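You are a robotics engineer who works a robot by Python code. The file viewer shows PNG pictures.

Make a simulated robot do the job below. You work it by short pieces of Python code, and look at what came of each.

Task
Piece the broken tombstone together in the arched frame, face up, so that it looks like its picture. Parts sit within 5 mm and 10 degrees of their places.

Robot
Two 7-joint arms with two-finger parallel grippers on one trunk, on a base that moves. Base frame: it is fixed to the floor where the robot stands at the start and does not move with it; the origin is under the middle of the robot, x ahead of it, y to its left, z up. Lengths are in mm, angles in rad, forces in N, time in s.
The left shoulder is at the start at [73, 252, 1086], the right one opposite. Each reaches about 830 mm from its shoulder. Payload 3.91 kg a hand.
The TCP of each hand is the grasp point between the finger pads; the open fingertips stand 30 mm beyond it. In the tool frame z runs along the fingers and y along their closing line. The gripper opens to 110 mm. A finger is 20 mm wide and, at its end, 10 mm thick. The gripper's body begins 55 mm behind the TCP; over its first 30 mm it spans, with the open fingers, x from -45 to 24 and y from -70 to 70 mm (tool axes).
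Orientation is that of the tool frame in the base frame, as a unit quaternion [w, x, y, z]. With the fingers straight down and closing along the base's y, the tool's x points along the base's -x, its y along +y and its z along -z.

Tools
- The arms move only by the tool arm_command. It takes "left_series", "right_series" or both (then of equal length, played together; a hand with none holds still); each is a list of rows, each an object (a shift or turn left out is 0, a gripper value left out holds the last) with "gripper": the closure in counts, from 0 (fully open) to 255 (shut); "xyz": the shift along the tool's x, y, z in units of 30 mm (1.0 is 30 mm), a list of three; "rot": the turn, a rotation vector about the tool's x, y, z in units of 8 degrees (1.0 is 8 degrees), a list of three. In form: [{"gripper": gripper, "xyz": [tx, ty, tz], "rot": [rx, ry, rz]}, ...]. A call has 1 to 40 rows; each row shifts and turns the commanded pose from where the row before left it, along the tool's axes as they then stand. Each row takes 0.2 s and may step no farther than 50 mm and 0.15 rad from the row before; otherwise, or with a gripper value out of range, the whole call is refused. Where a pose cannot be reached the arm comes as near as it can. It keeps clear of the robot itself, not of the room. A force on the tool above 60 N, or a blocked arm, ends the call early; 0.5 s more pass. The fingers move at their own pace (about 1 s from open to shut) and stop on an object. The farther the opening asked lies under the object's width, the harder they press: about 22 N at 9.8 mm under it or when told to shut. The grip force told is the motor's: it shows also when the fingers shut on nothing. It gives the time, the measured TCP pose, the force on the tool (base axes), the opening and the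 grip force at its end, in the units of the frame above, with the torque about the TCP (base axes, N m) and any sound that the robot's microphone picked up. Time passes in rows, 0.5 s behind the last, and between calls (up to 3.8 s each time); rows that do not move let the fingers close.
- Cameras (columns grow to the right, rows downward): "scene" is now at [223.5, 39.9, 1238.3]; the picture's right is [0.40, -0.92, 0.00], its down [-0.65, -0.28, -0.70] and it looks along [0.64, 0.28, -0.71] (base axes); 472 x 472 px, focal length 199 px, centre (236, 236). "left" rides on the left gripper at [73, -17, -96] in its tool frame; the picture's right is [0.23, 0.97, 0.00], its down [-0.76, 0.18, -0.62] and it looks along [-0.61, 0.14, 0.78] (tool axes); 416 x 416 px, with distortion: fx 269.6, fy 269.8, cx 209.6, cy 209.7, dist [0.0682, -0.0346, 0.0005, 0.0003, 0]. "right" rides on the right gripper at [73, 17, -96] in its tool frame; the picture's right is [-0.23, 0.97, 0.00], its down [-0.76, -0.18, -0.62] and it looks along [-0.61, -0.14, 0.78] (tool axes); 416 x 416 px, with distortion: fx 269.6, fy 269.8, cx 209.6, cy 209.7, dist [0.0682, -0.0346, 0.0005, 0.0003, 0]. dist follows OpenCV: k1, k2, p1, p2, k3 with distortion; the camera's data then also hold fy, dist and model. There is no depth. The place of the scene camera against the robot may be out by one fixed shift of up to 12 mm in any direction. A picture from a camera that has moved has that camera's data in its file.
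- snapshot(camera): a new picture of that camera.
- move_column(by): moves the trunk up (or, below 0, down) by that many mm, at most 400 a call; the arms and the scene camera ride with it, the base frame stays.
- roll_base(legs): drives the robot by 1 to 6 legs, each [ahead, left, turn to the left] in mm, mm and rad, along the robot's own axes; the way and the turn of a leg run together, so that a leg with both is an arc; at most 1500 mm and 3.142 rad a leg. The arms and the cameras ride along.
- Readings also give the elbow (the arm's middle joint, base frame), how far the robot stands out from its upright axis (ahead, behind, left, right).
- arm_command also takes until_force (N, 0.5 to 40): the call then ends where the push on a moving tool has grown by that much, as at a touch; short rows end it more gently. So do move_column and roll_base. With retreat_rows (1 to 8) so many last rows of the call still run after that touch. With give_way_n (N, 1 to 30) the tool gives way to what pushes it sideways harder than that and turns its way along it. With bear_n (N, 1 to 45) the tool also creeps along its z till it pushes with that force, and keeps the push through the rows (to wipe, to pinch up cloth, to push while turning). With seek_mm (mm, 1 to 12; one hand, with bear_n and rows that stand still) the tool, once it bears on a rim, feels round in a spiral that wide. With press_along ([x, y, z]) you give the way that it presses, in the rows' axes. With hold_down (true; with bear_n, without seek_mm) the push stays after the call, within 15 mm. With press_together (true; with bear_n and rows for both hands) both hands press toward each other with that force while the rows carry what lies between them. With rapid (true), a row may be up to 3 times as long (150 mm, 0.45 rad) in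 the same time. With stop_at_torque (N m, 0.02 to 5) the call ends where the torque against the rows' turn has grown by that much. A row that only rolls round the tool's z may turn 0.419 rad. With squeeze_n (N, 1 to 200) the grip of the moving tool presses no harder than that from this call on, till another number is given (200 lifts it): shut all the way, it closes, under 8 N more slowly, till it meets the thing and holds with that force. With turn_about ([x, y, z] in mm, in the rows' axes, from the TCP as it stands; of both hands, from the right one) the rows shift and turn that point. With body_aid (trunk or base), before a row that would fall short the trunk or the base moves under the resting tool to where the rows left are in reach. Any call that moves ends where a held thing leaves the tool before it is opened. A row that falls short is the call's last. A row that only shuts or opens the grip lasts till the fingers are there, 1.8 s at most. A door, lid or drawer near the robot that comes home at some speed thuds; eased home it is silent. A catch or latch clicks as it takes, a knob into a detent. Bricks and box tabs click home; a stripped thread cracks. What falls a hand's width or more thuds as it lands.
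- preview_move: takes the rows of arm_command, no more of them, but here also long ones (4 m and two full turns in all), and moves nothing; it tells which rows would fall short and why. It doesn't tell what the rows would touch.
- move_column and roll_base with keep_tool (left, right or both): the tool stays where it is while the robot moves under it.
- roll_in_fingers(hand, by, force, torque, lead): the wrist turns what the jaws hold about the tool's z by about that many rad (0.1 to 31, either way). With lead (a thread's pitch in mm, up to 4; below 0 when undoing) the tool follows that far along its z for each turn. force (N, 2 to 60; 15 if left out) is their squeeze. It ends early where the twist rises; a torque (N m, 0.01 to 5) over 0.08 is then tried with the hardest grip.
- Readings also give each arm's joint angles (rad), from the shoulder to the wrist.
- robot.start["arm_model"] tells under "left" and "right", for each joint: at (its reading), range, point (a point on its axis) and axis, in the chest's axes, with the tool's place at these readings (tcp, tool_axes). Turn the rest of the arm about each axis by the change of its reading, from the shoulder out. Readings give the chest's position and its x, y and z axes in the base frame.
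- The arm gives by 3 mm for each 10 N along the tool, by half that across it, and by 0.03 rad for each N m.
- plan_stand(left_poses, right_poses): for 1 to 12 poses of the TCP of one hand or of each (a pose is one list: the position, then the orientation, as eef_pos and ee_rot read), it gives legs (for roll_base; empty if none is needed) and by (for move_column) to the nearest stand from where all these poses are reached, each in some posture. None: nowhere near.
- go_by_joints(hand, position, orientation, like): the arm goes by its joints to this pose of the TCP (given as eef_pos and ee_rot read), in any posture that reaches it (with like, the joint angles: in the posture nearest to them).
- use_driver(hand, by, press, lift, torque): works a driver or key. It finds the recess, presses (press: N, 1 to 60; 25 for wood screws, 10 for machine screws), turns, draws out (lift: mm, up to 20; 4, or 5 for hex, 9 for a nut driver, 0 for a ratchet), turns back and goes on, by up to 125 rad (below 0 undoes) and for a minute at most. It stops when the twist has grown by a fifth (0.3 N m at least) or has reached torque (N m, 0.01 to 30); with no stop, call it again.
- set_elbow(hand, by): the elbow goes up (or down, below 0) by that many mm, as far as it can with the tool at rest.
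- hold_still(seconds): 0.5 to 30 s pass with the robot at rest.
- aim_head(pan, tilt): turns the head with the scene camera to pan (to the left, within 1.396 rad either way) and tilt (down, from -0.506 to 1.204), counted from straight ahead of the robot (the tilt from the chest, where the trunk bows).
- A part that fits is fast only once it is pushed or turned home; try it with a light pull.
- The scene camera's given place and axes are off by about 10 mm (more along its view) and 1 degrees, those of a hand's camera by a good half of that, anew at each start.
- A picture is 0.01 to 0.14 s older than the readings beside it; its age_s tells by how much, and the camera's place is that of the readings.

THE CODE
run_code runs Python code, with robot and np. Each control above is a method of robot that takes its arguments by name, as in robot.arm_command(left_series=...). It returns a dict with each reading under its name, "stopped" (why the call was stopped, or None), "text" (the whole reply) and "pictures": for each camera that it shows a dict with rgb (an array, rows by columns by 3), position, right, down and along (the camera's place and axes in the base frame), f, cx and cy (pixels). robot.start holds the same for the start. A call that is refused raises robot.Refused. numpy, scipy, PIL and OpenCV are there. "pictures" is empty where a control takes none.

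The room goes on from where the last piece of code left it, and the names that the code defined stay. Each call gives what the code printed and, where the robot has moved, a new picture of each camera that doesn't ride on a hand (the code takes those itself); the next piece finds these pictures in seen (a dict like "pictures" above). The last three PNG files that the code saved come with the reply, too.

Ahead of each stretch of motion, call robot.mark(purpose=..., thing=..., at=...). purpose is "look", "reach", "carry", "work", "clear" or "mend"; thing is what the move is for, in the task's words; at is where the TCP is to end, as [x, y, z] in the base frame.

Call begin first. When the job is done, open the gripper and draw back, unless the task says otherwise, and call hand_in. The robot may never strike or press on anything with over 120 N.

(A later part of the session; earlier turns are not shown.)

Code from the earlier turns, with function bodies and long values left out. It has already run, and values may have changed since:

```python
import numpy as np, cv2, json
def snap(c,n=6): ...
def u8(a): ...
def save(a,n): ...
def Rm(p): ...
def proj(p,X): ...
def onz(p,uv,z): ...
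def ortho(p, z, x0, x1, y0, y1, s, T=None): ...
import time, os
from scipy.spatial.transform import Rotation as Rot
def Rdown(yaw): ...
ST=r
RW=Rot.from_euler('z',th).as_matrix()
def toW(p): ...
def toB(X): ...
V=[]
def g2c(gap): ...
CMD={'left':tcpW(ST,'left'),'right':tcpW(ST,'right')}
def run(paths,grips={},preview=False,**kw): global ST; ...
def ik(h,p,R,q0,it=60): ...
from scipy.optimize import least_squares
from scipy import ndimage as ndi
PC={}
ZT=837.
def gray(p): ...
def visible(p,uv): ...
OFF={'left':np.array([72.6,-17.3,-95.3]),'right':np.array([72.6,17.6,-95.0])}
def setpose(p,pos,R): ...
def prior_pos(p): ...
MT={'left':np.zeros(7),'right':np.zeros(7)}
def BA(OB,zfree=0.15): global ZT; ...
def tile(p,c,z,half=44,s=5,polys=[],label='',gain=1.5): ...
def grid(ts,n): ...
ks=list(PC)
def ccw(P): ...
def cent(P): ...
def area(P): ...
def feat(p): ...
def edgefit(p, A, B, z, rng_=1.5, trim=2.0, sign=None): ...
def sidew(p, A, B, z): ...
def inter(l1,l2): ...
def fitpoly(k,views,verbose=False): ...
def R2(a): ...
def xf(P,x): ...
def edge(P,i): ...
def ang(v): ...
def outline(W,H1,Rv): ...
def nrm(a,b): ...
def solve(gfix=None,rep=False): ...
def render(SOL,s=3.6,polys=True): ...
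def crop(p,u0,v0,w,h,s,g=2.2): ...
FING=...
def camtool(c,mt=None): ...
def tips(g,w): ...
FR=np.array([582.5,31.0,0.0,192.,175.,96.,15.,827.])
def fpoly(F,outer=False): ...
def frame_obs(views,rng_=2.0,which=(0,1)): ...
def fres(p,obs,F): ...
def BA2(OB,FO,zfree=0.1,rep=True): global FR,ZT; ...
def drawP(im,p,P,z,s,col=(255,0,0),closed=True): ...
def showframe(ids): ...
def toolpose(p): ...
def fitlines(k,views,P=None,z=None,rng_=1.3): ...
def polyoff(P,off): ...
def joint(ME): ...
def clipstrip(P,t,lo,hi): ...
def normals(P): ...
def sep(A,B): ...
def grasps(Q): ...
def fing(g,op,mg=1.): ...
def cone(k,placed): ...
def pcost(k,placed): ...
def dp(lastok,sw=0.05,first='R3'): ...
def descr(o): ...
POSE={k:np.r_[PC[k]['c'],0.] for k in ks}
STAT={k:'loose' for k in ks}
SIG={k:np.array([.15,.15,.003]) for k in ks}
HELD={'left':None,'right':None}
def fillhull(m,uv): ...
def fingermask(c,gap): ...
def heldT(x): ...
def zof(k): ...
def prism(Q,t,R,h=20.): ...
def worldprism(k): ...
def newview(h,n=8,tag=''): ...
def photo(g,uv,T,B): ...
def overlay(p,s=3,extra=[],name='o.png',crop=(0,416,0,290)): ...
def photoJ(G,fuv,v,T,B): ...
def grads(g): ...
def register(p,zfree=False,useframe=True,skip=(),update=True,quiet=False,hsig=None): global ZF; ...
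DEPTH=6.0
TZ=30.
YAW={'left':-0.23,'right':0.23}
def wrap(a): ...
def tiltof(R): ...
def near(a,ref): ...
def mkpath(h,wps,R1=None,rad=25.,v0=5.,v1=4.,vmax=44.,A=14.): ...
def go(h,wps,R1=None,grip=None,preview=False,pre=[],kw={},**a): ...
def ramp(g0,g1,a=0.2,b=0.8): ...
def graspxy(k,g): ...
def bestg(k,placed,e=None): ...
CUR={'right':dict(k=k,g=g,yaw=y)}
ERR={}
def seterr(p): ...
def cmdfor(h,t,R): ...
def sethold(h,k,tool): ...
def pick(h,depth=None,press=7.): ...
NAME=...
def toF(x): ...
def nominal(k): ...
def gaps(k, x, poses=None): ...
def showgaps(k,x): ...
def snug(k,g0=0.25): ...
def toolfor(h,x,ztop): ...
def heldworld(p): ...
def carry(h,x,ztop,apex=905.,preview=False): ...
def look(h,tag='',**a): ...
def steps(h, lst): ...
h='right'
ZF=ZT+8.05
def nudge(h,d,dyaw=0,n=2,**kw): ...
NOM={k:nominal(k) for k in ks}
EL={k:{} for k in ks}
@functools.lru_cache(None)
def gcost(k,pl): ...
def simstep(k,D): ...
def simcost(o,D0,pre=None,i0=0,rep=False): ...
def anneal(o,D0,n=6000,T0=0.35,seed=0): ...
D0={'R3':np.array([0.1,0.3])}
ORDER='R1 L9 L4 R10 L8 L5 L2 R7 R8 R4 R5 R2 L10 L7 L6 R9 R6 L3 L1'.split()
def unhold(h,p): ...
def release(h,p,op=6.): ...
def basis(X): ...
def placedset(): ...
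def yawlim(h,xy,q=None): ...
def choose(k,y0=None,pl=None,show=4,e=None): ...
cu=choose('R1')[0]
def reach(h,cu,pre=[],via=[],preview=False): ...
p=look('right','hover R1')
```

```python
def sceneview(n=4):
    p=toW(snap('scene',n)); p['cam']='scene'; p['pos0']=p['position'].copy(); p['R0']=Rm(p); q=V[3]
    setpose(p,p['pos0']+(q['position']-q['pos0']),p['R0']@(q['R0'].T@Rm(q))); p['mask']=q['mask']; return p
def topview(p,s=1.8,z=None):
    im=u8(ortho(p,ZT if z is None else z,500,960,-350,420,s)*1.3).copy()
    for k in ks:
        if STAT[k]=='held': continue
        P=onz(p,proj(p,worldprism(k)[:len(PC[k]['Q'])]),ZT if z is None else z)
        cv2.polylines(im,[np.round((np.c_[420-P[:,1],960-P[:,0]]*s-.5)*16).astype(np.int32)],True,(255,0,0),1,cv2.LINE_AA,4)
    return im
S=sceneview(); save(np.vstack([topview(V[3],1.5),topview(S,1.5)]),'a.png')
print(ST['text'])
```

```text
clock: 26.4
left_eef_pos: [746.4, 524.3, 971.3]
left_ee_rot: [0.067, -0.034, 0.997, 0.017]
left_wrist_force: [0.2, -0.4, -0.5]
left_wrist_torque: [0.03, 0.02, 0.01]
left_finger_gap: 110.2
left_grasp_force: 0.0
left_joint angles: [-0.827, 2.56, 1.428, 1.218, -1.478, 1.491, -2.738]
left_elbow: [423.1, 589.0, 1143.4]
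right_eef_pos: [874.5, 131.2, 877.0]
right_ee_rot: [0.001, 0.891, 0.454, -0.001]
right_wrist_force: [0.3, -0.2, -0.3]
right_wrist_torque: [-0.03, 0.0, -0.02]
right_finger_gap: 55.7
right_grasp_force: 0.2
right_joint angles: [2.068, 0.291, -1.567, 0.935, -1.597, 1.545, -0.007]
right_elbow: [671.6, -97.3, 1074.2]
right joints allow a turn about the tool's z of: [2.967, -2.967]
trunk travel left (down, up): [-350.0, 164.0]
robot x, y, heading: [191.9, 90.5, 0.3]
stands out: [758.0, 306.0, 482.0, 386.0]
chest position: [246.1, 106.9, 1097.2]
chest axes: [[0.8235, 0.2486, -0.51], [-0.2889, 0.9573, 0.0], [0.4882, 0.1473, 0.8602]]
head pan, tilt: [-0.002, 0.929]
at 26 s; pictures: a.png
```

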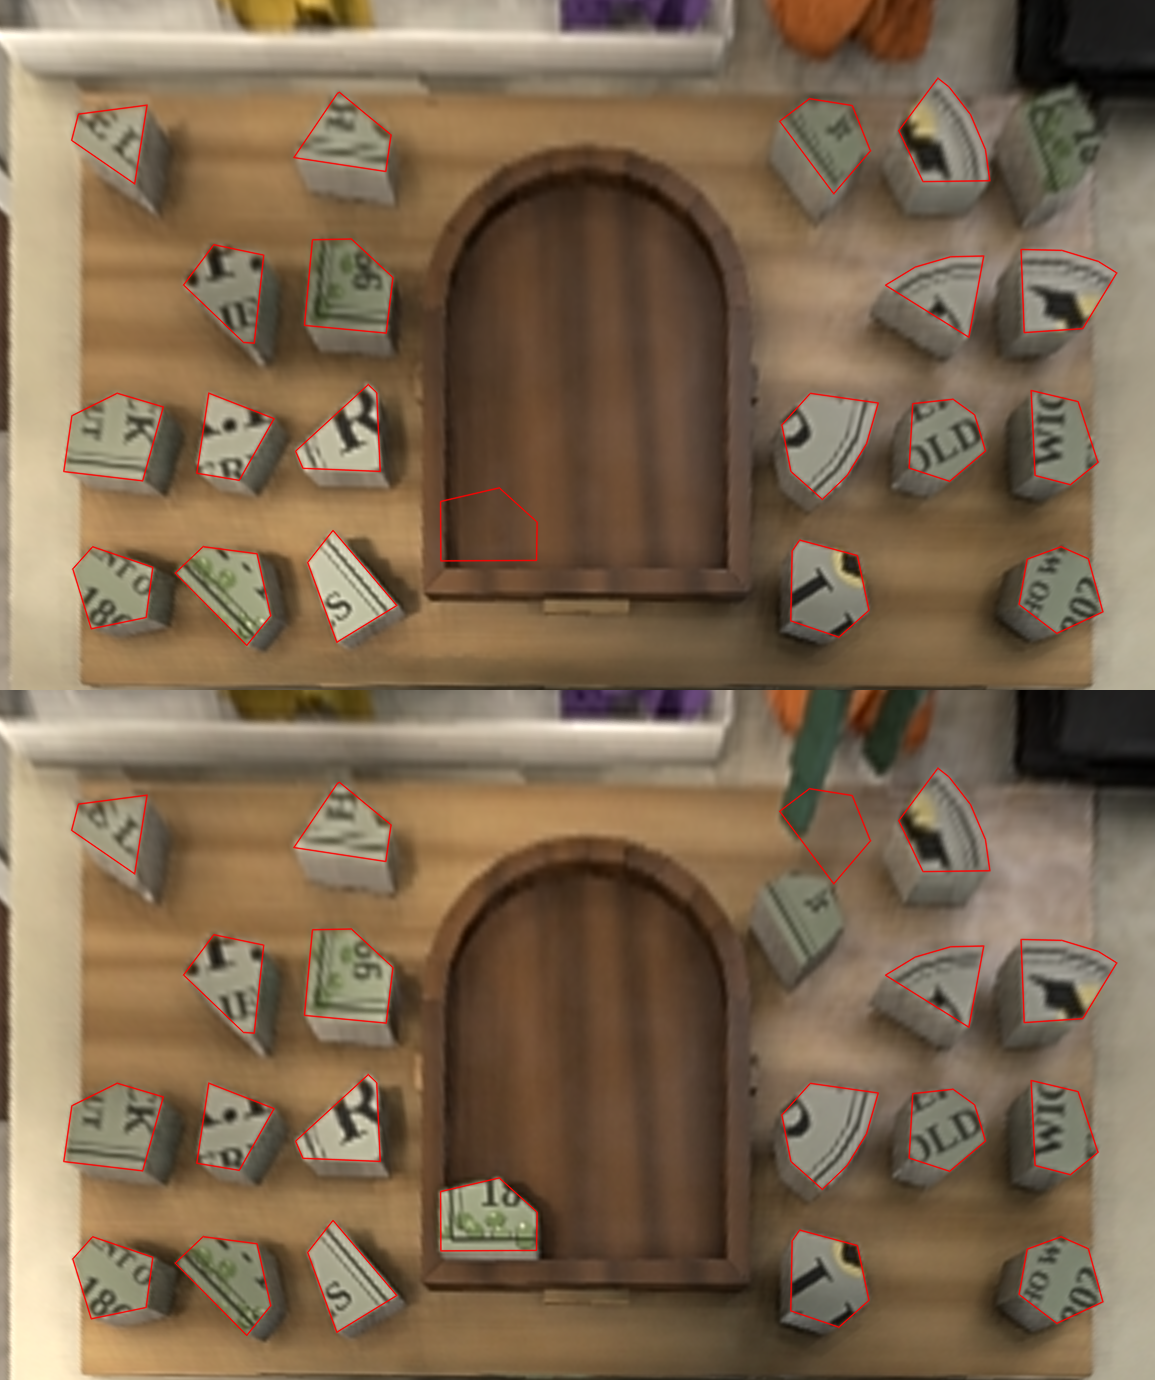

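```python
def findscene(S,k,r=12,ar=0.3,x0=None):
    g=gray(S); X=PC[k]['X'][::3]; x0=POSE[k] if x0 is None else x0; T=PC[k]['T'][::3]
    W=np.exp(-((X[:,None]-X[None])**2).sum(-1)/(2*1.6**2)); T=W@T/W.sum(1); B=np.linalg.qr(np.c_[np.ones(len(X)),X])[0]; T=T-B@(B.T@T); T/=T.std()
    f=lambda x:photo(g,proj(S,np.c_[xf(X,x),np.full(len(X),zof(k))]),T,B); best=(9,)
    for a in np.arange(-ar,ar+.01,.075):
        for dx in np.arange(-r,r+.1,2.):
            for dy in np.arange(-r,r+.1,2.):
                x=x0+[dx,dy,a]; c=(f(x)**2).mean()
                if c<best[0]: best=(c,x)
    o=least_squares(f,best[1],x_scale=[1,1,.03],diff_step=None); return o.x,1-(o.fun**2).mean()/2
x,ncc=findscene(S,'R1',x0=POSE['R1']+[-55,16,0]); print(x,ncc,x-POSE['R1'])
POSE['R1']=x; SIG['R1']=np.array([2,2,.05])
def regrasps(k):
    for g in PC[k]['G']:
        fp=[xf(f,POSE[k]) for f in fing(g,4.5)]
        g['pickhit']={m for m in ks if m!=k and STAT[m]=='loose' and min(sep(f,xf(PC[m]['Q'],POSE[m])) for f in fp)<0}; g['frame']=min(sep(f,fpoly(FR,1)) for f in fp)
regrasps('R1'); print(CUR['right']['g']['frame']); o=choose('R1')
p=register(V[-1]); overlay(p,s=2);
```

```text
[ 8.12090052e+02 -1.16980482e+02 -8.52122590e-02] 0.9253298806659197 [-55.4400021   15.54973256  -0.08521226]
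8.414262238020342
   R1 e 0 w45 b-8 m7 al0 yaw -148 -> -180  cost 0.24
   R1 e 0 w45 b-8 m7 al0 yaw 32 -> -0  cost 0.48
   R1 e 1 w59 b-12 m7 al0 yaw -45 -> -77 DROP cost 1.18
   R1 e 3 w60 b-9 m2 al12 yaw -104 -> -136 DROP cost 2.34
view 21 cam d [ 0.5   0.32 -0.44] [-0.3  0.5  0.8] sd [0.43 0.35 0.54] frame n 6 0.9 
  R1 0.96 (-1.96 -1.08 -0.47)
  tool [ 874.63 -131.22  875.48] -cmd [ 0.35  0.32 -0.52] [-5.4 -1.4  3.9]
at 26 s; pictures: o.png
```

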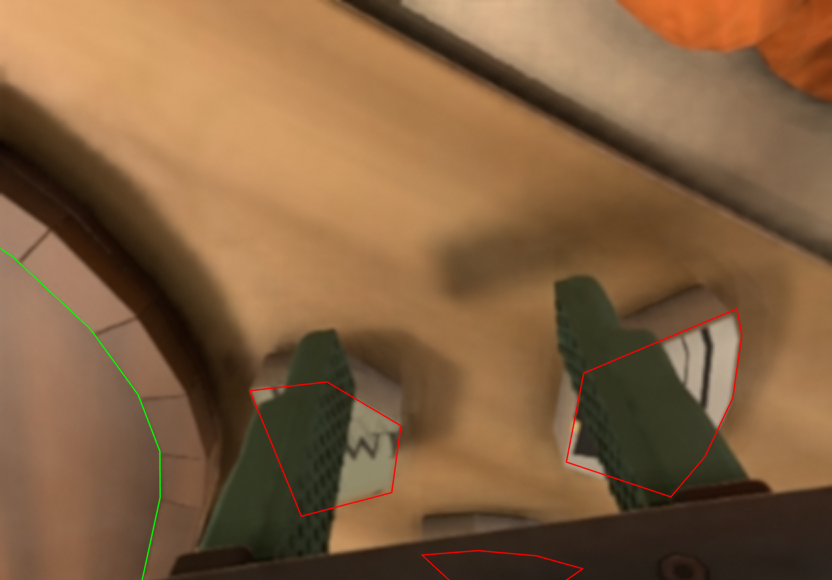

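```python
cu=choose('R1',show=1)[0]; CUR['right']=cu; c,_=graspxy('R1',cu['g']); SIG['R1']=np.array([1,1,.02])
robot.mark(purpose="reach",thing=NAME['R1'],at=toB([*c,ZT-DEPTH+TZ]))
go('right',[[*c,876,cu['yaw']]])
p=look('right','hover R1'); overlay(p,s=2,name='a.png')
assert p['found']['R1'][2]>.85
p=pick('right'); overlay(p,s=2);
```

```text
R1 e 0 w45 b-8 m7 al0 yaw -149 -> -180  cost 0.24
right t 27.7 tcp [ 817.6 -117.7  874.3] err [ 0.6 -0.  -1.7] roterr [ 0.13 -0.1   0.14] F [0.3, -0.1, -0.9] gap 55.7 0.1 q [2.093, 0.433, -1.604, 1.314, -1.576, 1.527, 0.328]
["right joints allow a turn about the tool's z of: [2.618, -3.316]"]
view 22 cam d [ 1.8  -0.1   0.33] [-1.3  1.  -1.8] sd [0.22 0.25 0.19] frame n 7 1.2 
  R1 0.98 (0.30 0.78 -0.44); R2 0.98 (-0.12 -0.08 -0.04)
  tool [ 819.43 -118.16  874.32] -cmd [ 2.5  -0.46 -1.68] [ 1.5 -4.9  2.7]
right t 29.1 tcp [ 815.2 -116.8  856.3] err [ 0.5 -0.3 -0.7] roterr [0.27 0.09 0.33] F [0.0, -0.3, -0.2] gap 44.8 15.2 q [2.063, 0.428, -1.613, 1.309, -1.588, 1.504, 0.337]
["right joints allow a turn about the tool's z of: [2.618, -3.316]"]
view 23 cam d [ 1.36 -0.15  0.3 ] [0.5 0.8 0.7] sd [0.32 0.27 0.28] frame n 7 2.2 
  R1 0.97 (-1.34 -0.70 -0.18)
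  tool [ 816.16 -116.99  856.24] -cmd [ 1.42 -0.47 -0.81] [1.9 1.6 2.5]
held [-6.4430e+00 -2.6900e+00  2.4980e+00  2.4922e+01 -4.0000e-03  5.0000e-03] depth 5.1 w 45.1
at 29 s; pictures: scene, a.png, o.png
```

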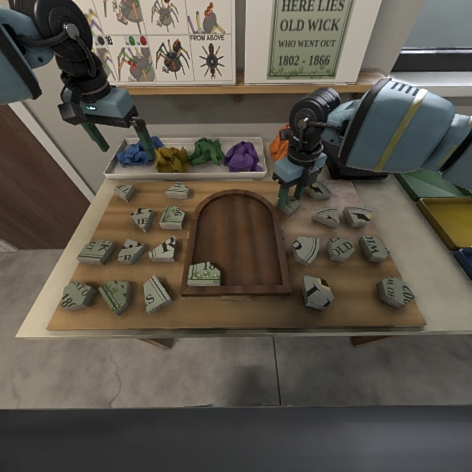

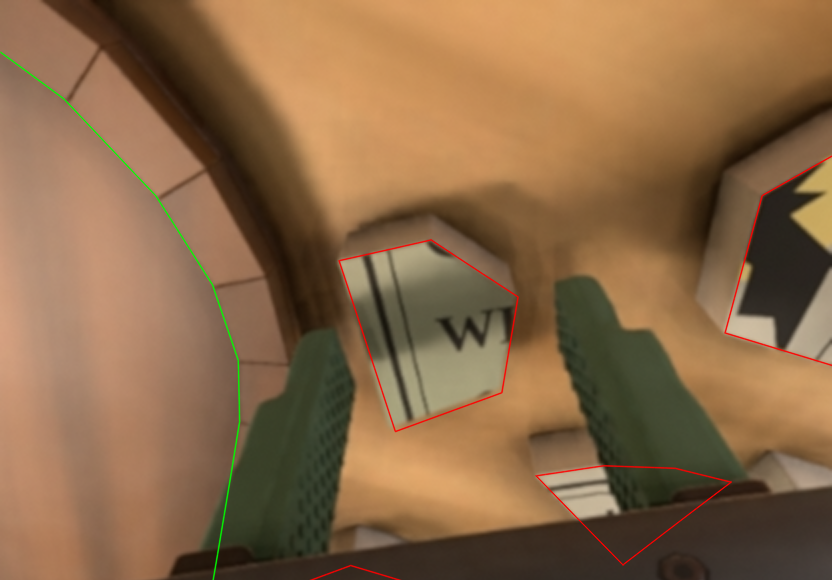

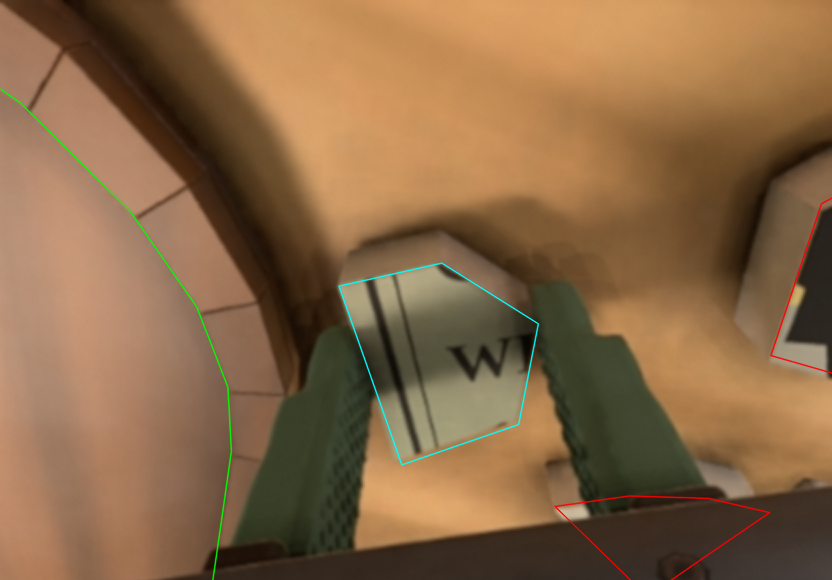

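```python
def affine_obs(p,k,x,z,mask):
    X=PC[k]['X']; uv=proj(p,np.c_[xf(X,x),np.full(len(X),z)]); ok=visible(dict(mask=mask),uv)&(uv>6).all(1)&(uv<409).all(1)
    if ok.sum()<900: return None
    X=X[ok]; T=PC[k]['T'][ok]; B=basis(X); T=T-B@(B.T@T)
    if T.std()<0.07: return None
    T/=T.std(); w=T**2/(T**2).sum(); m=w@X; C=((X-m)*w[:,None]).T@(X-m); L=np.linalg.cholesky(C)
    if cv2.contourArea(cv2.convexHull(uv[ok].astype(np.float32)))<0.4*0.64*ok.sum(): return None
    def fuv(v,X=X): Y=X+v[:2]+(X-m)@v[2:].reshape(2,2)/20; return proj(p,np.c_[xf(Y,x),np.full(len(Y),z)])
    G=grads(ndi.gaussian_filter(gray(p),0.6)); v=np.zeros(6); P0=np.diag([1,1,4,4,4,4.])
    for i in range(6):
        r,J=photoJ(G,fuv,v,T,B); s=max(.2,np.sqrt((r**2).mean())); w=1/(s*s*25)/(1+(r/(2.5*s))**2); v=v+np.linalg.solve(J.T@(J*w[:,None])+P0,-J.T@(r*w)-P0@v)
    ncc=1-(r**2).mean()/2
    if ncc<0.85: return None
    Y=m+1.2*np.array([[1,0],[-.5,.87],[-.5,-.87]])@L.T
    return Y,fuv(v,Y),(0.2 if ncc>.95 else 0.35)
EPO={k:0 for k in ks}; EP={}   # epochs: a piece's pose between moves
def addobs(p,found):
    p['AO']=[]
    for k,(key,x,z) in found.items():
        o=affine_obs(p,k,x,z,p.get('mask1',p['mask']))
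        if o is not None: p['AO'].append((key,)+o); EP.setdefault(key,x.copy())
for p in V[1:14]:
    if p['cam']=='scene': continue
    addobs(p,{k:((k,0,'loose'),np.r_[PC[k]['c'],0],ZT) for k in ks}); p['FO']=frame_obs([p],1.2)
    if 'q' in p: p['fk']=None
def keyof(p,k,st):
    if st=='placed': return (k,p['id'],'placed')
    if p['tag']=='grip '+k: return (k,p['id'],'loose')
    return (k,1 if k=='R1' else 0,'loose')
def addview(p):
    addobs(p,{k:(keyof(p,k,st),x,ZT if st=='loose' else ZF) for k,(st,x,ncc) in p['found'].items() if st!='held' and ncc>.8})
for p in V[14:]: addview(p)
def campose(p,mt,dv):
    q=dict(f=269.6*(1+mt[6]),fy=269.8*(1+mt[6]),cx=209.6,cy=209.7,dist=p['dist']); pos=prior_pos(p)
    if p.get('fk') is not None: pos=0.5*pos+0.5*(p['fk'][0]+p['fk'][1]@OFF[p['cam']])
    setpose(q,pos+p['R0'].T@mt[:3]+dv[:3],Rot.from_rotvec(mt[3:6]).as_matrix()@p['R0']@Rot.from_rotvec(dv[3:]).as_matrix()); return q
def BA3(views,rep=True,commit=True):
    global FR,ZT,ZF
    keys=sorted({a[0] for p in views for a in p['AO']}); ki={k:24+3*i for i,k in enumerate(keys)}; n0=24+3*len(keys)
    x=np.r_[MT['left'],MT['right'],FR,ZT,ZF-ZT,np.concatenate([EP[k] for k in keys]),np.concatenate([p.get('dv',np.zeros(6)) for p in views])]
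    xp=x.copy(); xp[:14]=0; xp[n0:]=0; xp[23]=8.0
    xs=np.r_[([3.5]*3+[.008]*3+[.003])*2,[5,5,.05,5,5,5,2,3],3,.4,[3,3,.1]*len(keys),([.5,.5,.7]+[.0012]*3)*len(views)]
    for it in range(5):
        H=np.diag(1/xs**2); b=(xp-x)/xs**2; out=[]
        def add(f,ii,rob=True):
            v=x[ii]; r=f(v); J=np.stack([(f(v+np.eye(len(v))[j]*1e-6)-r)/1e-6 for j in range(len(v))],1); w=1/(1+(r/2)**2) if rob else np.ones(len(r))
            H[np.ix_(ii,ii)]+=J.T@(J*w[:,None]); b[ii]-=J.T@(r*w); return r
        for n,p in enumerate(views):
            m0=0 if p['cam']=='left' else 7; base=np.r_[m0:m0+7,n0+6*n:n0+6*n+6]; ra=[np.zeros(0)]; rf=np.zeros(0)
            for key,Y,uv,s in p['AO']:
                ra.append(add(lambda v:((proj(campose(p,v[:7],v[7:13]),np.c_[xf(Y,v[15:]),np.full(3,v[13]+(v[14] if key[2]=='placed' else 0))])-uv)/s).ravel(),np.r_[base,22,23,ki[key]:ki[key]+3]))
            if p['FO']: rf=add(lambda v:fres(campose(p,v[:7],v[7:13]),p['FO'],v[13:]),np.r_[base,14:22])
            ra=np.concatenate(ra); out.append('%d:%.1f/%.1f'%(p['id'],np.sqrt((ra**2).mean()) if len(ra) else 0,np.median(np.abs(rf)) if len(rf) else 0))
        for c,m0 in(('left',0),('right',7)): add(lambda v:(proj(camtool(c,v),tips(110,9.5))-FING[c]).ravel()/0.4,np.r_[m0:m0+7])
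        add(lambda v:np.array([(v[1]-v[0]/2)/.3]),np.array([17,19]))
        x=x+np.linalg.solve(H,b)
    sd=np.sqrt(np.diag(np.linalg.inv(H)))
    if rep: print(' '.join(out))
    np.set_printoptions(suppress=True,linewidth=200)
    print('mounts',np.round(x[:14]*np.array([1,1,1,1e3,1e3,1e3,1e3]*2),1)); print('FR',np.round(x[14:22],3),np.round(sd[14:22],2),'ZT',np.round(x[22:24],2),np.round(sd[22:24],2))
    if commit:
        MT['left'],MT['right']=x[:7].copy(),x[7:14].copy(); FR=x[14:22].copy(); ZT=x[22]; ZF=ZT+x[23]
        for k in keys: EP[k]=x[ki[k]:ki[k]+3].copy()
        for n,p in enumerate(views):
            p['dv']=x[n0+6*n:n0+6*n+6].copy(); q=campose(p,MT[p['cam']],p['dv']); setpose(p,q['position'],Rm(q)); p['f'],p['fy']=q['f'],q['fy']; p['tool']=toolpose(p)
            q=campose(p,MT[p['cam']],np.zeros(6)); p['prior']=(q['position'],Rm(q))
BV=lambda:[p for p in V if 'AO' in p]
t=time.time(); print(np.round(FR,3)); BA3(BV()); print(time.time()-t)
for p in V[14:]: print(p['id'],np.round(p['dv'][:3],2),np.round(p['dv'][3:]*1e3,1))
for i in (21,22,23,16):
    p=V[i]; r=fres(p,p['FO'],FR).reshape(-1,2); print(i,[(o[1],o[2],np.round(a*o[4],2).tolist()) for o,a in zip(p['FO'],r)])
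```

```text
[ 5.82208e+02  2.90350e+01 -2.00000e-03  1.90685e+02  1.75424e+02
  9.52340e+01  1.55650e+01  8.27122e+02]
1:0.2/0.1 2:0.4/0.2 4:0.2/0.3 5:0.3/0.4 6:0.2/0.3 7:0.1/0.7 8:0.2/0.2 9:0.2/0.3 10:0.2/0.3 11:0.3/0.4 12:0.1/0.0 13:0.3/0.0 14:0.5/0.0 15:0.6/0.0 16:0.0/0.3 17:0.0/0.4 18:0.0/0.2 19:0.0/0.2 20:0.4/0.3 21:0.0/0.3 22:1.0/0.8 23:1.0/0.8
mounts [ -0.6  -0.3  -3.9 -16.3  -3.   -7.2  -0.4  -6.5   0.9   0.9   8.2   7.    3.2  -1.8]
FR [581.512  29.068  -0.002 191.349 174.967  95.583  15.349 827.481] [0.19 0.18 0.   0.23 0.3  0.26 0.04 0.29] ZT [831.75   8.06] [0.28 0.33]
3.4541850090026855
14 [-0.3   0.32 -0.5 ] [-0.7  0.   0.2]
15 [-0.14  0.59 -0.05] [-0.8 -0.3 -0.3]
16 [-0.21  0.22 -0.28] [-0.3 -0.1 -0.4]
17 [-0.06  0.52  0.  ] [-0.7 -0.   0.5]
18 [ 0.02 -0.27 -0.12] [-0.   0.   0.8]
19 [ 0.14 -0.2  -0.07] [ 0.3  0.1 -0.6]
20 [ 0.19 -0.2   0.28] [0.3 0.2 0.1]
21 [0.25 0.17 0.06] [-0.2  0.1  0.2]
22 [ 0.69 -0.27  0.19] [-0.6  0.  -1.5]
23 [ 1.08 -0.14  0.62] [0.1 0.2 0.5]
21 [(0, 2, [0.18, 0.18]), (0, 3, [0.02, 0.11]), (0, 4, [-0.03, 0.65]), (1, 2, [-0.02, -0.02]), (1, 3, [-0.07, 0.01]), (1, 4, [-0.13, -0.05])]
22 [(0, 2, [0.11, 0.13]), (0, 3, [0.04, 0.45]), (0, 4, [0.24, 0.24]), (0, 5, [0.3, -0.1]), (1, 2, [-0.15, -0.14]), (1, 3, [-0.03, -0.12]), (1, 4, [-0.04, -0.14])]
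23 [(0, 1, [0.08, 0.59]), (0, 2, [0.1, 0.51]), (0, 3, [-0.06, 0.63]), (0, 4, [0.2, 0.18]), (1, 2, [-0.06, -0.06]), (1, 3, [-0.07, -0.09]), (1, 4, [-0.11, -0.13])]
16 [(0, 0, [-0.08, -0.09]), (0, 14, [-0.16, 0.05]), (0, 14, [0.15, -0.03]), (0, 14, [-0.03, -0.02]), (1, 0, [1.2, -0.01]), (1, 13, [-0.12, 0.1]), (1, 14, [0.03, 0.05]), (1, 14, [-0.04, -0.02]), (1, 14, [-0.02, -0.0]), (1, 14, [-0.35, 0.46])]
at 29 s; pictures: none, as the robot has not moved
```

```python
def syncposes():
    for k in ks:
        if STAT[k]=='held': continue
        keys=[q for q in EP if q[0]==k and (q[2]=='placed')==(STAT[k]=='placed')]
        if keys: POSE[k]=EP[max(keys,key=lambda q:q[1])].copy()
    for k in ks: NOM[k]=nominal(k)
syncposes(); POSE['R1']=EP[('R1',23,'loose')].copy(); sethold('right','R1',V[23]['tool']); print(HELD['right'])
def mingap(k,x): return min(g.min() for m,g,n in gaps(k,x))
def plan(k,g0=0.15,off=4.,w=None,rep=True):
    x0=NOM[k].copy(); G=gaps(k,x0)
    tw=np.array([g[1]-g[0] for m,g,n in G]); G2=gaps(k,x0+[0,0,.01]); J=(np.array([g[1]-g[0] for m,g,n in G2])-tw)/.01
    x0[2]-=J@tw/(J@J+40**2); G=gaps(k,x0)
    t=np.arange(-8,8.01,0.05); D=np.stack(np.meshgrid(t,t),-1).reshape(-1,2); c=np.min([g.min()-D@n for m,g,n in G],0); dn=np.linalg.norm(D,axis=1)
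    if w is None:
        w=np.zeros(2)
        for m,g,n in gaps(k,NOM[k],NOM):
            if m[0]!='F' and STAT[m]!='placed': w-=EL[k][m]*n
    w=np.array(w,float); ok=(c>=min(g0,c.max()-.05))&(dn<=3.3)
    if not ok.any(): ok=c>=min(g0,c.max()-.05)
    d=D[np.where(ok,D@(w/np.linalg.norm(w))-0.03*dn**2 if w.any() else c,-99).argmax()]
    dd=np.linalg.norm(D-d,axis=1); i=np.where(dd<=off,c-0.03*dd,-99).argmax()
    xt=x0+np.r_[d,0]; xo=x0+np.r_[D[i],0]
    if rep: print('plan',k,'offset',np.round(D[i]-d,1),'clearance %.2f'%c[i]); showgaps(k,xt)
    return xt,xo
def over(h,lift=3.,**a):
    k=HELD[h][0]; xt,xo=plan(k,**a); carry(h,xo,ZF+20+lift); p=look(h,'over '+k); addview(p); return p
showgaps('R3',POSE['R3'])
p=over('right'); overlay(p);
```

```text
('R1', array([-6.29589801, -2.63209202,  2.49501268, 16.83085312, -0.00431227,  0.00566194]))
  gaps R3 F14(0.75 0.93) F13(0.40 0.53) | off nominal [0.6 0.4] 0.16 deg
plan R1 offset [ 3.1 -2.5] clearance 2.63
  gaps R1 R3(0.24 0.16) F13(0.18 0.22) | off nominal [-0.1  0.6] 0.03 deg
right t 31.5 tcp [664.4 100.3 879.5] err [2.1 0.4 0.5] roterr [0.28 0.06 0.18] F [-0.6, -0.8, -0.9] gap 44.8 13.7 q [2.093, 0.04, -1.604, 1.557, -1.58, 1.529, 1.503]
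["right joints allow a turn about the tool's z of: [1.396, -4.363]"]
view 24 cam d [ 0.98 -0.66 -0.29] [-0.2  2.4 -0.6] sd [0.23 0.16 0.27] frame n 5 0.2 
  L7 0.98 (0.04 -0.28 -0.08); L9 0.76 (-0.04 -0.05 -0.01); HELD R1 ncc0.73 z 17.39 tilt [-0.36  0.45] d [3.1  1.42 0.56] dth 0.30; R3 0.96 (-0.09 0.20 0.05)
  tool [665.52  99.36 879.63] -cmd [ 3.19 -0.54  0.65] [ 4.4 -2.3  4.9]
  piece at [662.25 100.69] top 862.26 tilt [ 0.15 -0.26]
  gaps R1 R3(8.25 8.49) F13(4.26 4.91) | off nominal [ 9.4 -3.7] 0.61 deg
at 32 s; pictures: scene, o.png
```

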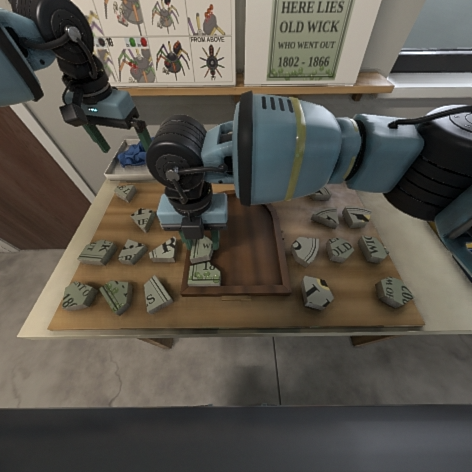

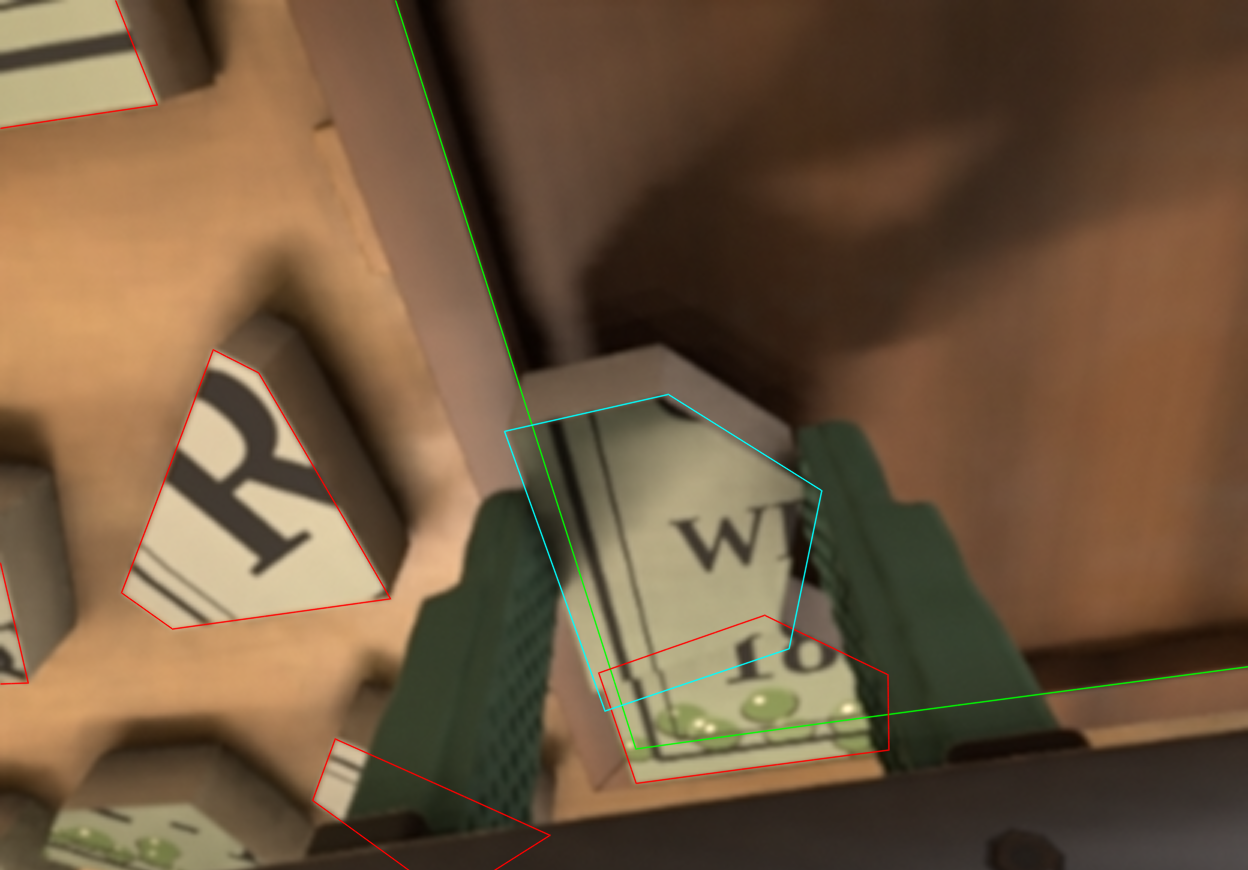

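```python
STAT['R1']='loose'; sethold('right','R1',V[23]['tool']); print(HELD['right'])
for key in [q for q in EP if q[1]==24]: del EP[key]
syncposes()
def relook(p,**a):
    register(p,**a); seterr(p); h=p['cam']
    if HELD[h]:
        x,z,tl=heldworld(p); print('  piece at',np.round(x[:2],2),'top %.2f'%z,'tilt',np.round(tl,2)); showgaps(HELD[h][0],x)
    return p
p=relook(V[24]); addview(p); overlay(p,s=2); xt,xo=plan('R1')
```

```text
('R1', array([-6.25028439, -2.59735155,  2.49501268, 24.88690516, -0.00431227,  0.00566194]))
view 24 cam d [ 1.03 -0.66 -0.23] [-0.1  2.4 -0.8] sd [0.23 0.15 0.26] frame n 5 0.2 
  L7 0.98 (0.05 -0.28 -0.08); L9 0.76 (-0.04 -0.05 -0.01); HELD R1 ncc0.98 z 24.77 tilt [0.01 0.53] d [ 0.04  0.02 -0.11] dth 0.20; R3 0.96 (-0.10 0.20 0.05)
  tool [665.57  99.33 879.68] -cmd [ 3.24 -0.57  0.7 ] [ 4.3 -2.4  5.1]
  piece at [659.25 102.06] top 854.95 tilt [ 0.51 -0.34]
  gaps R1 R3(5.69 5.88) F13(2.94 3.49) | off nominal [ 6.4 -2.4] 0.52 deg
plan R1 offset [ 3.1 -2.5] clearance 2.63
  gaps R1 R3(0.27 0.16) F13(0.18 0.22) | off nominal [-0.1  0.6] 0.04 deg
at 32 s; pictures: o.png
```

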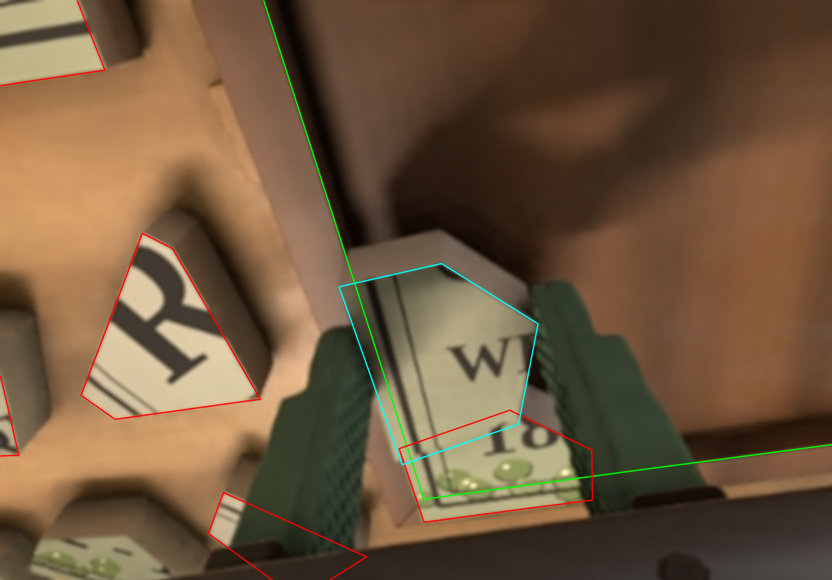

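```python
def pushvec(k,x,o):
    G=gaps(k,x); N=np.array([n for m,g,n in G]); b=np.array([o.get(m,o.get(m[0],o.get('*',0))) for m,g,n in G])
    return np.linalg.solve(N.T@N+0.12*np.eye(2),N.T@b)*1.1
def zplace(h,x):
    k=HELD[h][0]; g=CUR[h]['g']; fl=[xf(f,x) for f in fing(g,3.5,1.5)]
    hit=[m for m in placedset() if min(sep(f,xf(PC[m]['Q'],POSE[m])) for f in fl)<0]
    return (ZF+(TZ-HELD[h][1][3])+1.6 if hit else ZF+0.2),hit
def setdown(h,o={'*':1.2},**a):
    k=HELD[h][0]; xt,xo=plan(k,**a); z,hit=zplace(h,xt); z=max(z,zplace(h,xo)[0]); pv=np.r_[pushvec(k,xt,o),0]; print('push',np.round(pv[:2],1),'over',hit,'z %.1f'%z)
    robot.mark(purpose="carry",thing=NAME[k],at=toB(toolfor(h,xt,z)[0]))
    run({h:steps(h,[(xo,z+3,3),(xt+pv,z+(0 if hit else .5),3)]+([] if hit else [(xt+pv*.8,z-.3,1)]))}); E=ERR[h]
    p=look(h,'down '+k); ERR[h]=E; print('  force W',np.round(RW.T@ST[h+'_wrist_force'],1)); return p
p=setdown('right'); overlay(p,s=2);
```

```text
plan R1 offset [ 3.1 -2.5] clearance 2.63
  gaps R1 R3(0.27 0.16) F13(0.18 0.22) | off nominal [-0.1  0.6] 0.04 deg
push [-1.4  1.1] over [] z 840.0
right t 33.1 tcp [656.5 102.3 865.6] err [ 1.6 -1.7  1.9] roterr [ 0.   -0.05  0.41] F [1.7, -2.9, 1.6] gap 44.8 13.7 q [2.07, 0.026, -1.627, 1.56, -1.595, 1.52, 1.529]
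["right joints allow a turn about the tool's z of: [1.396, -4.538]"]
view 25 cam d [ 0.98 -0.29 -0.09] [-1.7  1.7 -1.2] sd [0.21 0.15 0.23] frame n 4 0.6 
  L7 0.99 (0.01 -0.21 -0.05); L9 0.81 (0.00 -0.08 -0.03); HELD R1 ncc0.98 z 24.71 tilt [0.27 0.46] d [-0.04  0.06 -0.06] dth 0.23; R3 0.97 (-0.10 0.14 -0.03)
  tool [657.73 101.82 864.76] -cmd [ 2.89 -2.18  1.04] [-0.5 -3.1  6.7]
  piece at [651.26 104.19] top 840.09 tilt [-0.01  0.03]
  gaps R1 R3(-1.50 -1.38) F13(0.90 1.28) | off nominal [-1.6 -0.2] 0.35 deg
  force W [ 0.8 -3.3  1.6]
at 33 s; pictures: scene, o.png
```

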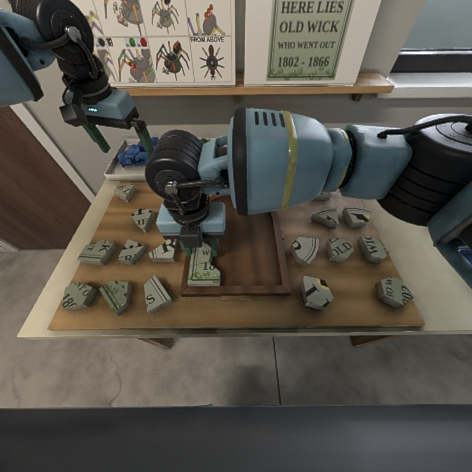

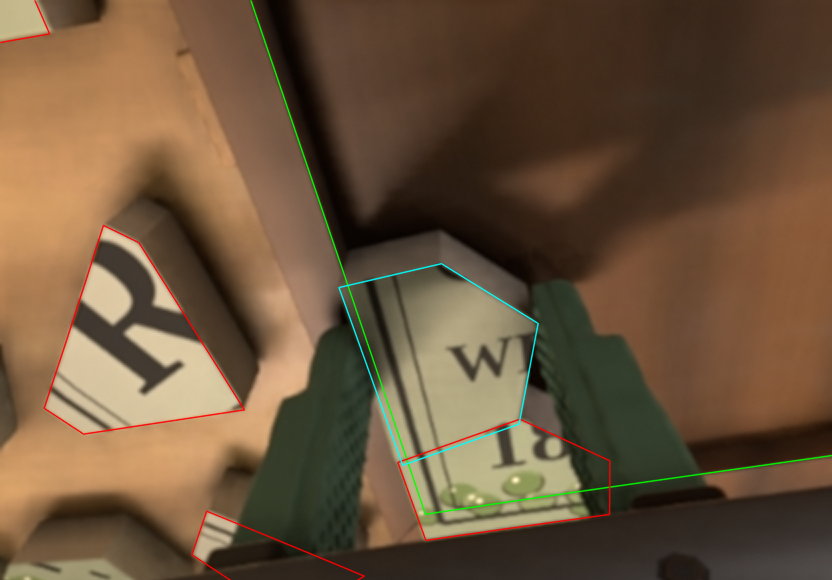

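```python
def heldcam(p):
    # camera posed in the held piece's own frame (top face at z=0)
    t,R=heldT(p['found'][HELD[p['cam']][0]][1]) if 'hk' not in p else heldT(p['found'][p['hk']][1]); ct=camtool(p['cam']); q=dict(p); setpose(q,R.T@(ct['position']-t),Rm(ct)@R); return q
def piececam(p,k):
    st,x,ncc=p['found'][k]; q=dict(p); feat(p); q['ft']=p['ft']
    if st=='held':
        t,R=heldT(x); ct=camtool(p['cam']); setpose(q,R.T@(ct['position']-t),Rm(ct)@R); q['mask']=p['mask']
    else:
        R=Rot.from_euler('z',x[2]).as_matrix(); t=np.r_[x[:2],ZT if st=='loose' else ZF]
        key=keyof(p,k,st)
        if 'dv' in p and key in EP and any(a[0]==key for a in p['AO']): x=EP[key]; R=Rot.from_euler('z',x[2]).as_matrix(); t[:2]=x[:2]
        setpose(q,R.T@(p['position']-t),Rm(p)@R); q['mask']=p.get('mask1',p['mask'])
    return q
k='R1'
ts=[tile(piececam(V[i],k),[0,0],0,half=38,s=7,polys=[(PC[k]['Q'],(255,0,0),1)],gain=1.7,label=str(i)) for i in (22,23,25)]
ts+=[tile(V[i],EP[(k,0,'loose')][:2],ZT,half=38,s=7,polys=[(xf(PC[k]['Q'],EP[(k,0,'loose')]),(255,0,0),1)],gain=1.9,label=str(i)) for i in (13,11)]
ts+=[tile(V[25],[625,105],ZF,half=38,s=7,gain=1.3)]
save(grid(ts,3),'a.png')
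```

```text
at 33 s; pictures: a.png
```

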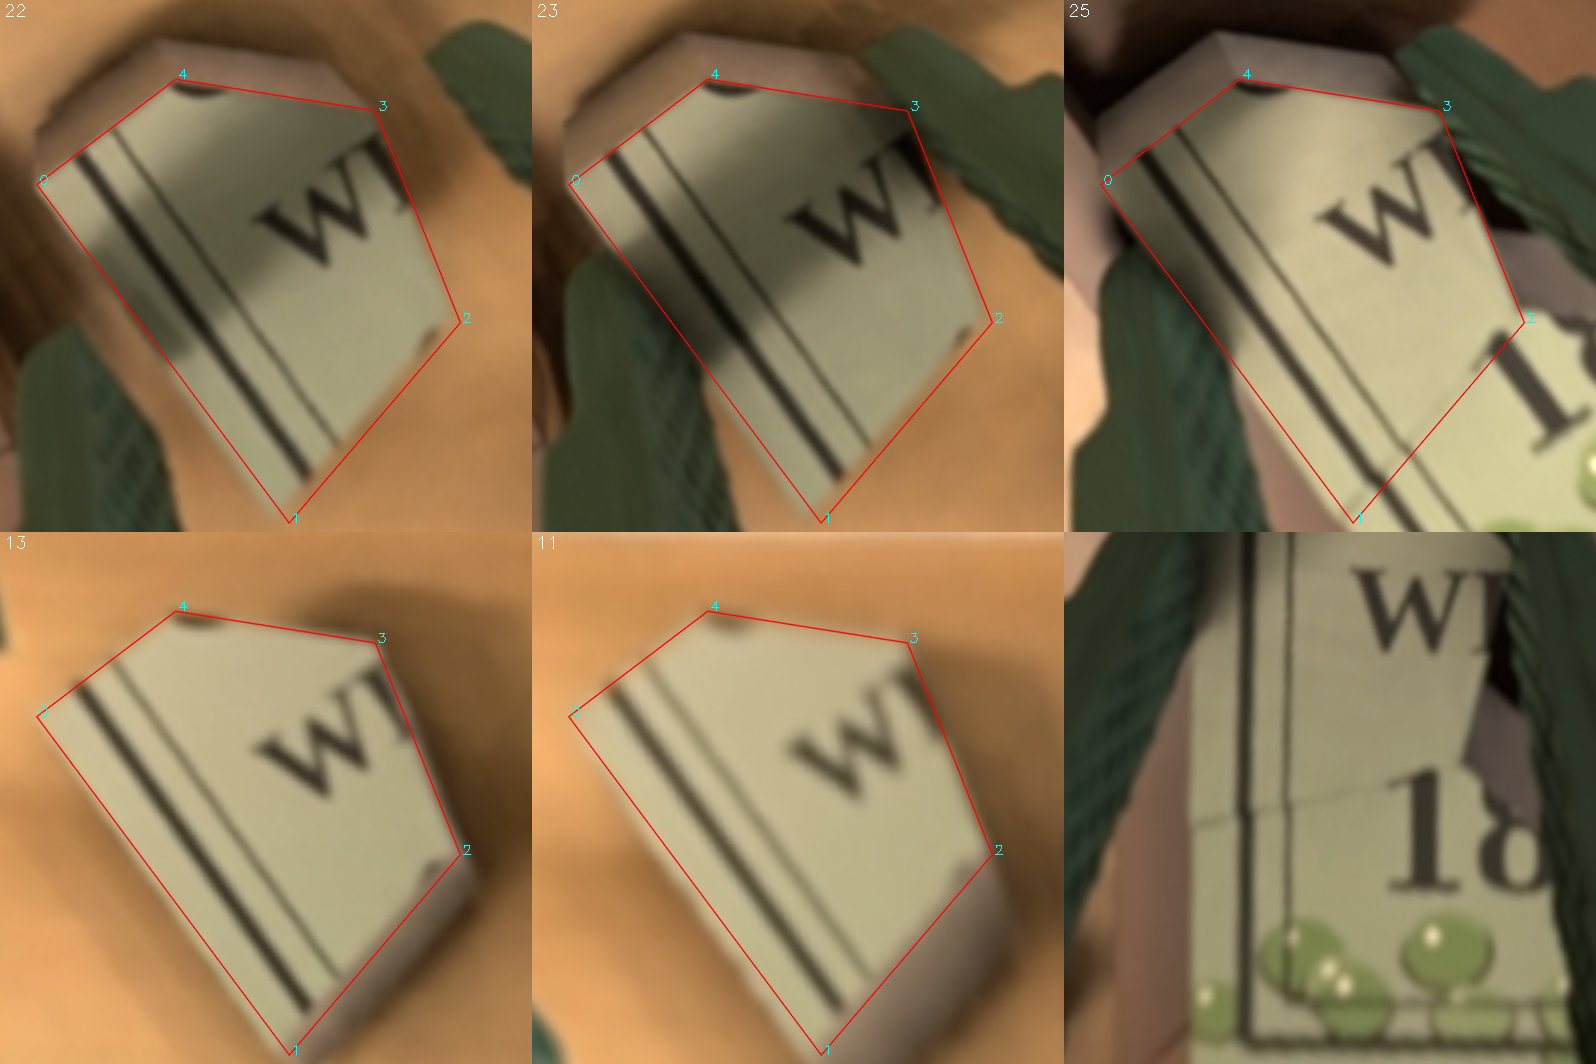

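```python
def cam0(p,k):   # camera in the frame of piece k at its original place
    x=EP[(k,0,'loose')]; R=Rot.from_euler('z',x[2]).as_matrix(); q=dict(p); setpose(q,R.T@(p['position']-np.r_[x[:2],ZT]),Rm(p)@R); return q
def spl(p):
    if 'sp' not in p: p['sp']=[ndi.spline_filter(p['rgb'][...,c].astype(np.float32),3,output=np.float32) for c in range(3)]
    return p['sp']
def silh(q,A,B,thick=20.,rng_=2.0):
    L=np.linalg.norm(B-A); t=(B-A)/L; n=np.array([t[1],-t[0]]); dn=(q['position'][:2]-(A+B)/2)@n; H=q['position'][2]
    z=-thick if dn>0 else 0.
    tr=min(3.,L*.28); s=np.arange(tr,L-tr+1e-6,.6); d=np.arange(-4.5,4.51,.1)
    X=A+s[:,None,None]*t+d[None,:,None]*n; uv=proj(q,np.concatenate([X,np.full(X.shape[:2]+(1,),z)],-1)); ok=visible(q,uv).all(1)
    if ok.sum()<4 or ok.mean()<.3: return []
    uv=uv[ok]; s=s[ok]; m=len(s)//2; e=uv[-1,45]-uv[0,45]; e/=np.linalg.norm(e); dd=(uv[m,-1]-uv[m,0])/9; res=1/abs(dd[0]*e[1]-dd[1]*e[0])
    if res>1.25: return []
    I=np.stack([ndi.map_coordinates(c,[uv[...,1],uv[...,0]],order=3,prefilter=False,mode='nearest') for c in q['sp']],-1); out=[]
    for part in np.array_split(np.arange(len(s)),2 if len(s)>16 else 1):
        J=I[part]; o=0.; good=True
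        for it in range(3):
            w=1.7*res+.2; ci=J[:,np.abs(d-(o-w))<.35].mean(1); co=J[:,np.abs(d-(o+w))<.35].mean(1)
            kin=np.median(ci[:,0]/ci[:,1]); kout=np.median(co[:,0]/co[:,1]); use=np.abs(ci[:,0]/ci[:,1]-kin)<.09
            if kout-kin<.12 or kout<1.22 or use.sum()<3: good=False; break
            f=(J[use,:,0]-kin*J[use,:,1]).mean(0); a,b=np.interp([o-w,o+w],d,f); sel=np.abs(d-o)<=w
            cr=np.nonzero(np.diff(np.sign(f-(a+b)/2))[sel[:-1]]>0)[0]
            if len(cr)!=1: good=False; break
            i=np.nonzero(sel)[0][cr[0]]; o=d[i]+.1*((a+b)/2-f[i])/(f[i+1]-f[i])
            if abs(o)>rng_: good=False; break
        if good: out.append((s[part][use].mean()/L,o,res,dn/(H-z),kout-kin))
    return out
def allviews(k):
    out=[]
    for p in V:
        if p['cam']=='scene': continue
        spl(p)
        if p['id']<14: out.append(cam0(p,k))
        elif k in p.get('found',{}) and p['found'][k][2]>.85 and p['found'][k][0]=='loose': out.append(piececam(p,k))
    return out
def silhall(k,rep=False):
    Q=PC[k]['Q']; vs=allviews(k); M=[]
    for i in range(len(Q)):
        m=[(a[0],a[1],a[2],q['id'],a[3]) for q in vs for a in silh(q,*edge(Q,i))]; M.append(np.array(m).reshape(-1,5))
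        if rep: print(k,i,' '.join('%d%s%+.1f'%(a[3],'b' if a[4]>0 else 't',a[1]) for a in m))
    return M
SM={k:silhall(k,k in('R1','R3','L9','L4','R10')) for k in ks}
A_=np.vstack([m for k in ks for m in SM[k]]); 
for lo,hi in((-1,-.5),(-.5,-.25),(-.25,0),(0,.15),(.15,.3),(.3,.5),(.5,1)):
    m=(A_[:,4]>lo)&(A_[:,4]<=hi); print(lo,hi,m.sum(),np.round(np.percentile(A_[m,1],[25,50,75]),2))
```

```text
L4 0 5b-0.0 5b+0.1 8b+0.9 8b+0.6 10b+0.0 10b-0.0
L4 1 6t+0.1 6t+0.1 8t+0.1 8t+0.2 10t+0.0 10t+0.1
L4 2 5t+0.5 5t+0.1 10t+0.3 10t+0.0
L4 3 10t+0.3 10t+0.3
L4 4 5t-0.1 5t+0.1 8b-1.4 8b-1.4 10b-1.4 10b-1.3
L9 0 4b-0.6 4b-0.3 6b-0.9 6b-0.8
L9 1 6b-0.6 6b-0.7
L9 2 4t+0.0 4t+0.3 6t+0.3 6t+0.4
L9 3 4t+0.4 4t+0.4 6t+0.4 6t+0.1
L9 4 4t+0.3 4t+0.5 6t-0.0 6t+0.2
R1 0 11b+0.5 11b+0.9 13t+0.6 22t+0.5
R1 1 11b-0.9 11b-0.5 13b-1.0 21t-1.4 21t-1.6 22t-1.7 22t-1.5 23t-1.5 23t-1.5
R1 2 11t+0.1 11t-0.7 13b-0.5 13b-0.6 21t-0.3 21t-0.4 22t-0.4 22t-0.7 23t-0.3
R1 3 13t+0.3 13t-0.2 21b+0.9 22b+0.3 22b+0.1 23b+0.6 23b+0.4
R1 4 13t+0.0 13t+0.1 22b+0.1 23b+0.4
R3 0 11b+0.8 11b+0.8 13b+0.3 13b+0.2 14t-0.0 14t+0.2
R3 1 13t+0.1 13t-0.2 14t+0.0 14t-0.4 15t-0.0
R3 2 13t+0.2 13t+0.3 14t-0.0 14t+0.2 15t+0.2
R3 3 13t+0.2 13t+0.2 14t+0.4 14t+0.4
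R3 4 11b+0.9 11b+1.1 13b+0.7 13b+1.1 14b+0.6 14b+0.9 15b+0.8
R10 0 7b+0.7 7b+0.4
R10 1 7t-0.0 7t+0.0
R10 2 7t-0.0 7t+0.2
R10 3 7t-0.1 7t-0.1
R10 4 7t-0.2 7t+0.0
R10 5 7b+0.1 7b+0.1
-1 -0.5 43 [-0.09  0.01  0.18]
-0.5 -0.25 101 [0.   0.12 0.22]
-0.25 0 86 [0.03 0.11 0.27]
0 0.15 53 [-0.53 -0.13  0.27]
0.15 0.3 61 [0.04 0.2  0.34]
0.3 0.5 48 [0.18 0.45 0.76]
0.5 1 27 [0.67 0.87 1.06]
at 33 s; pictures: none, as the robot has not moved
```

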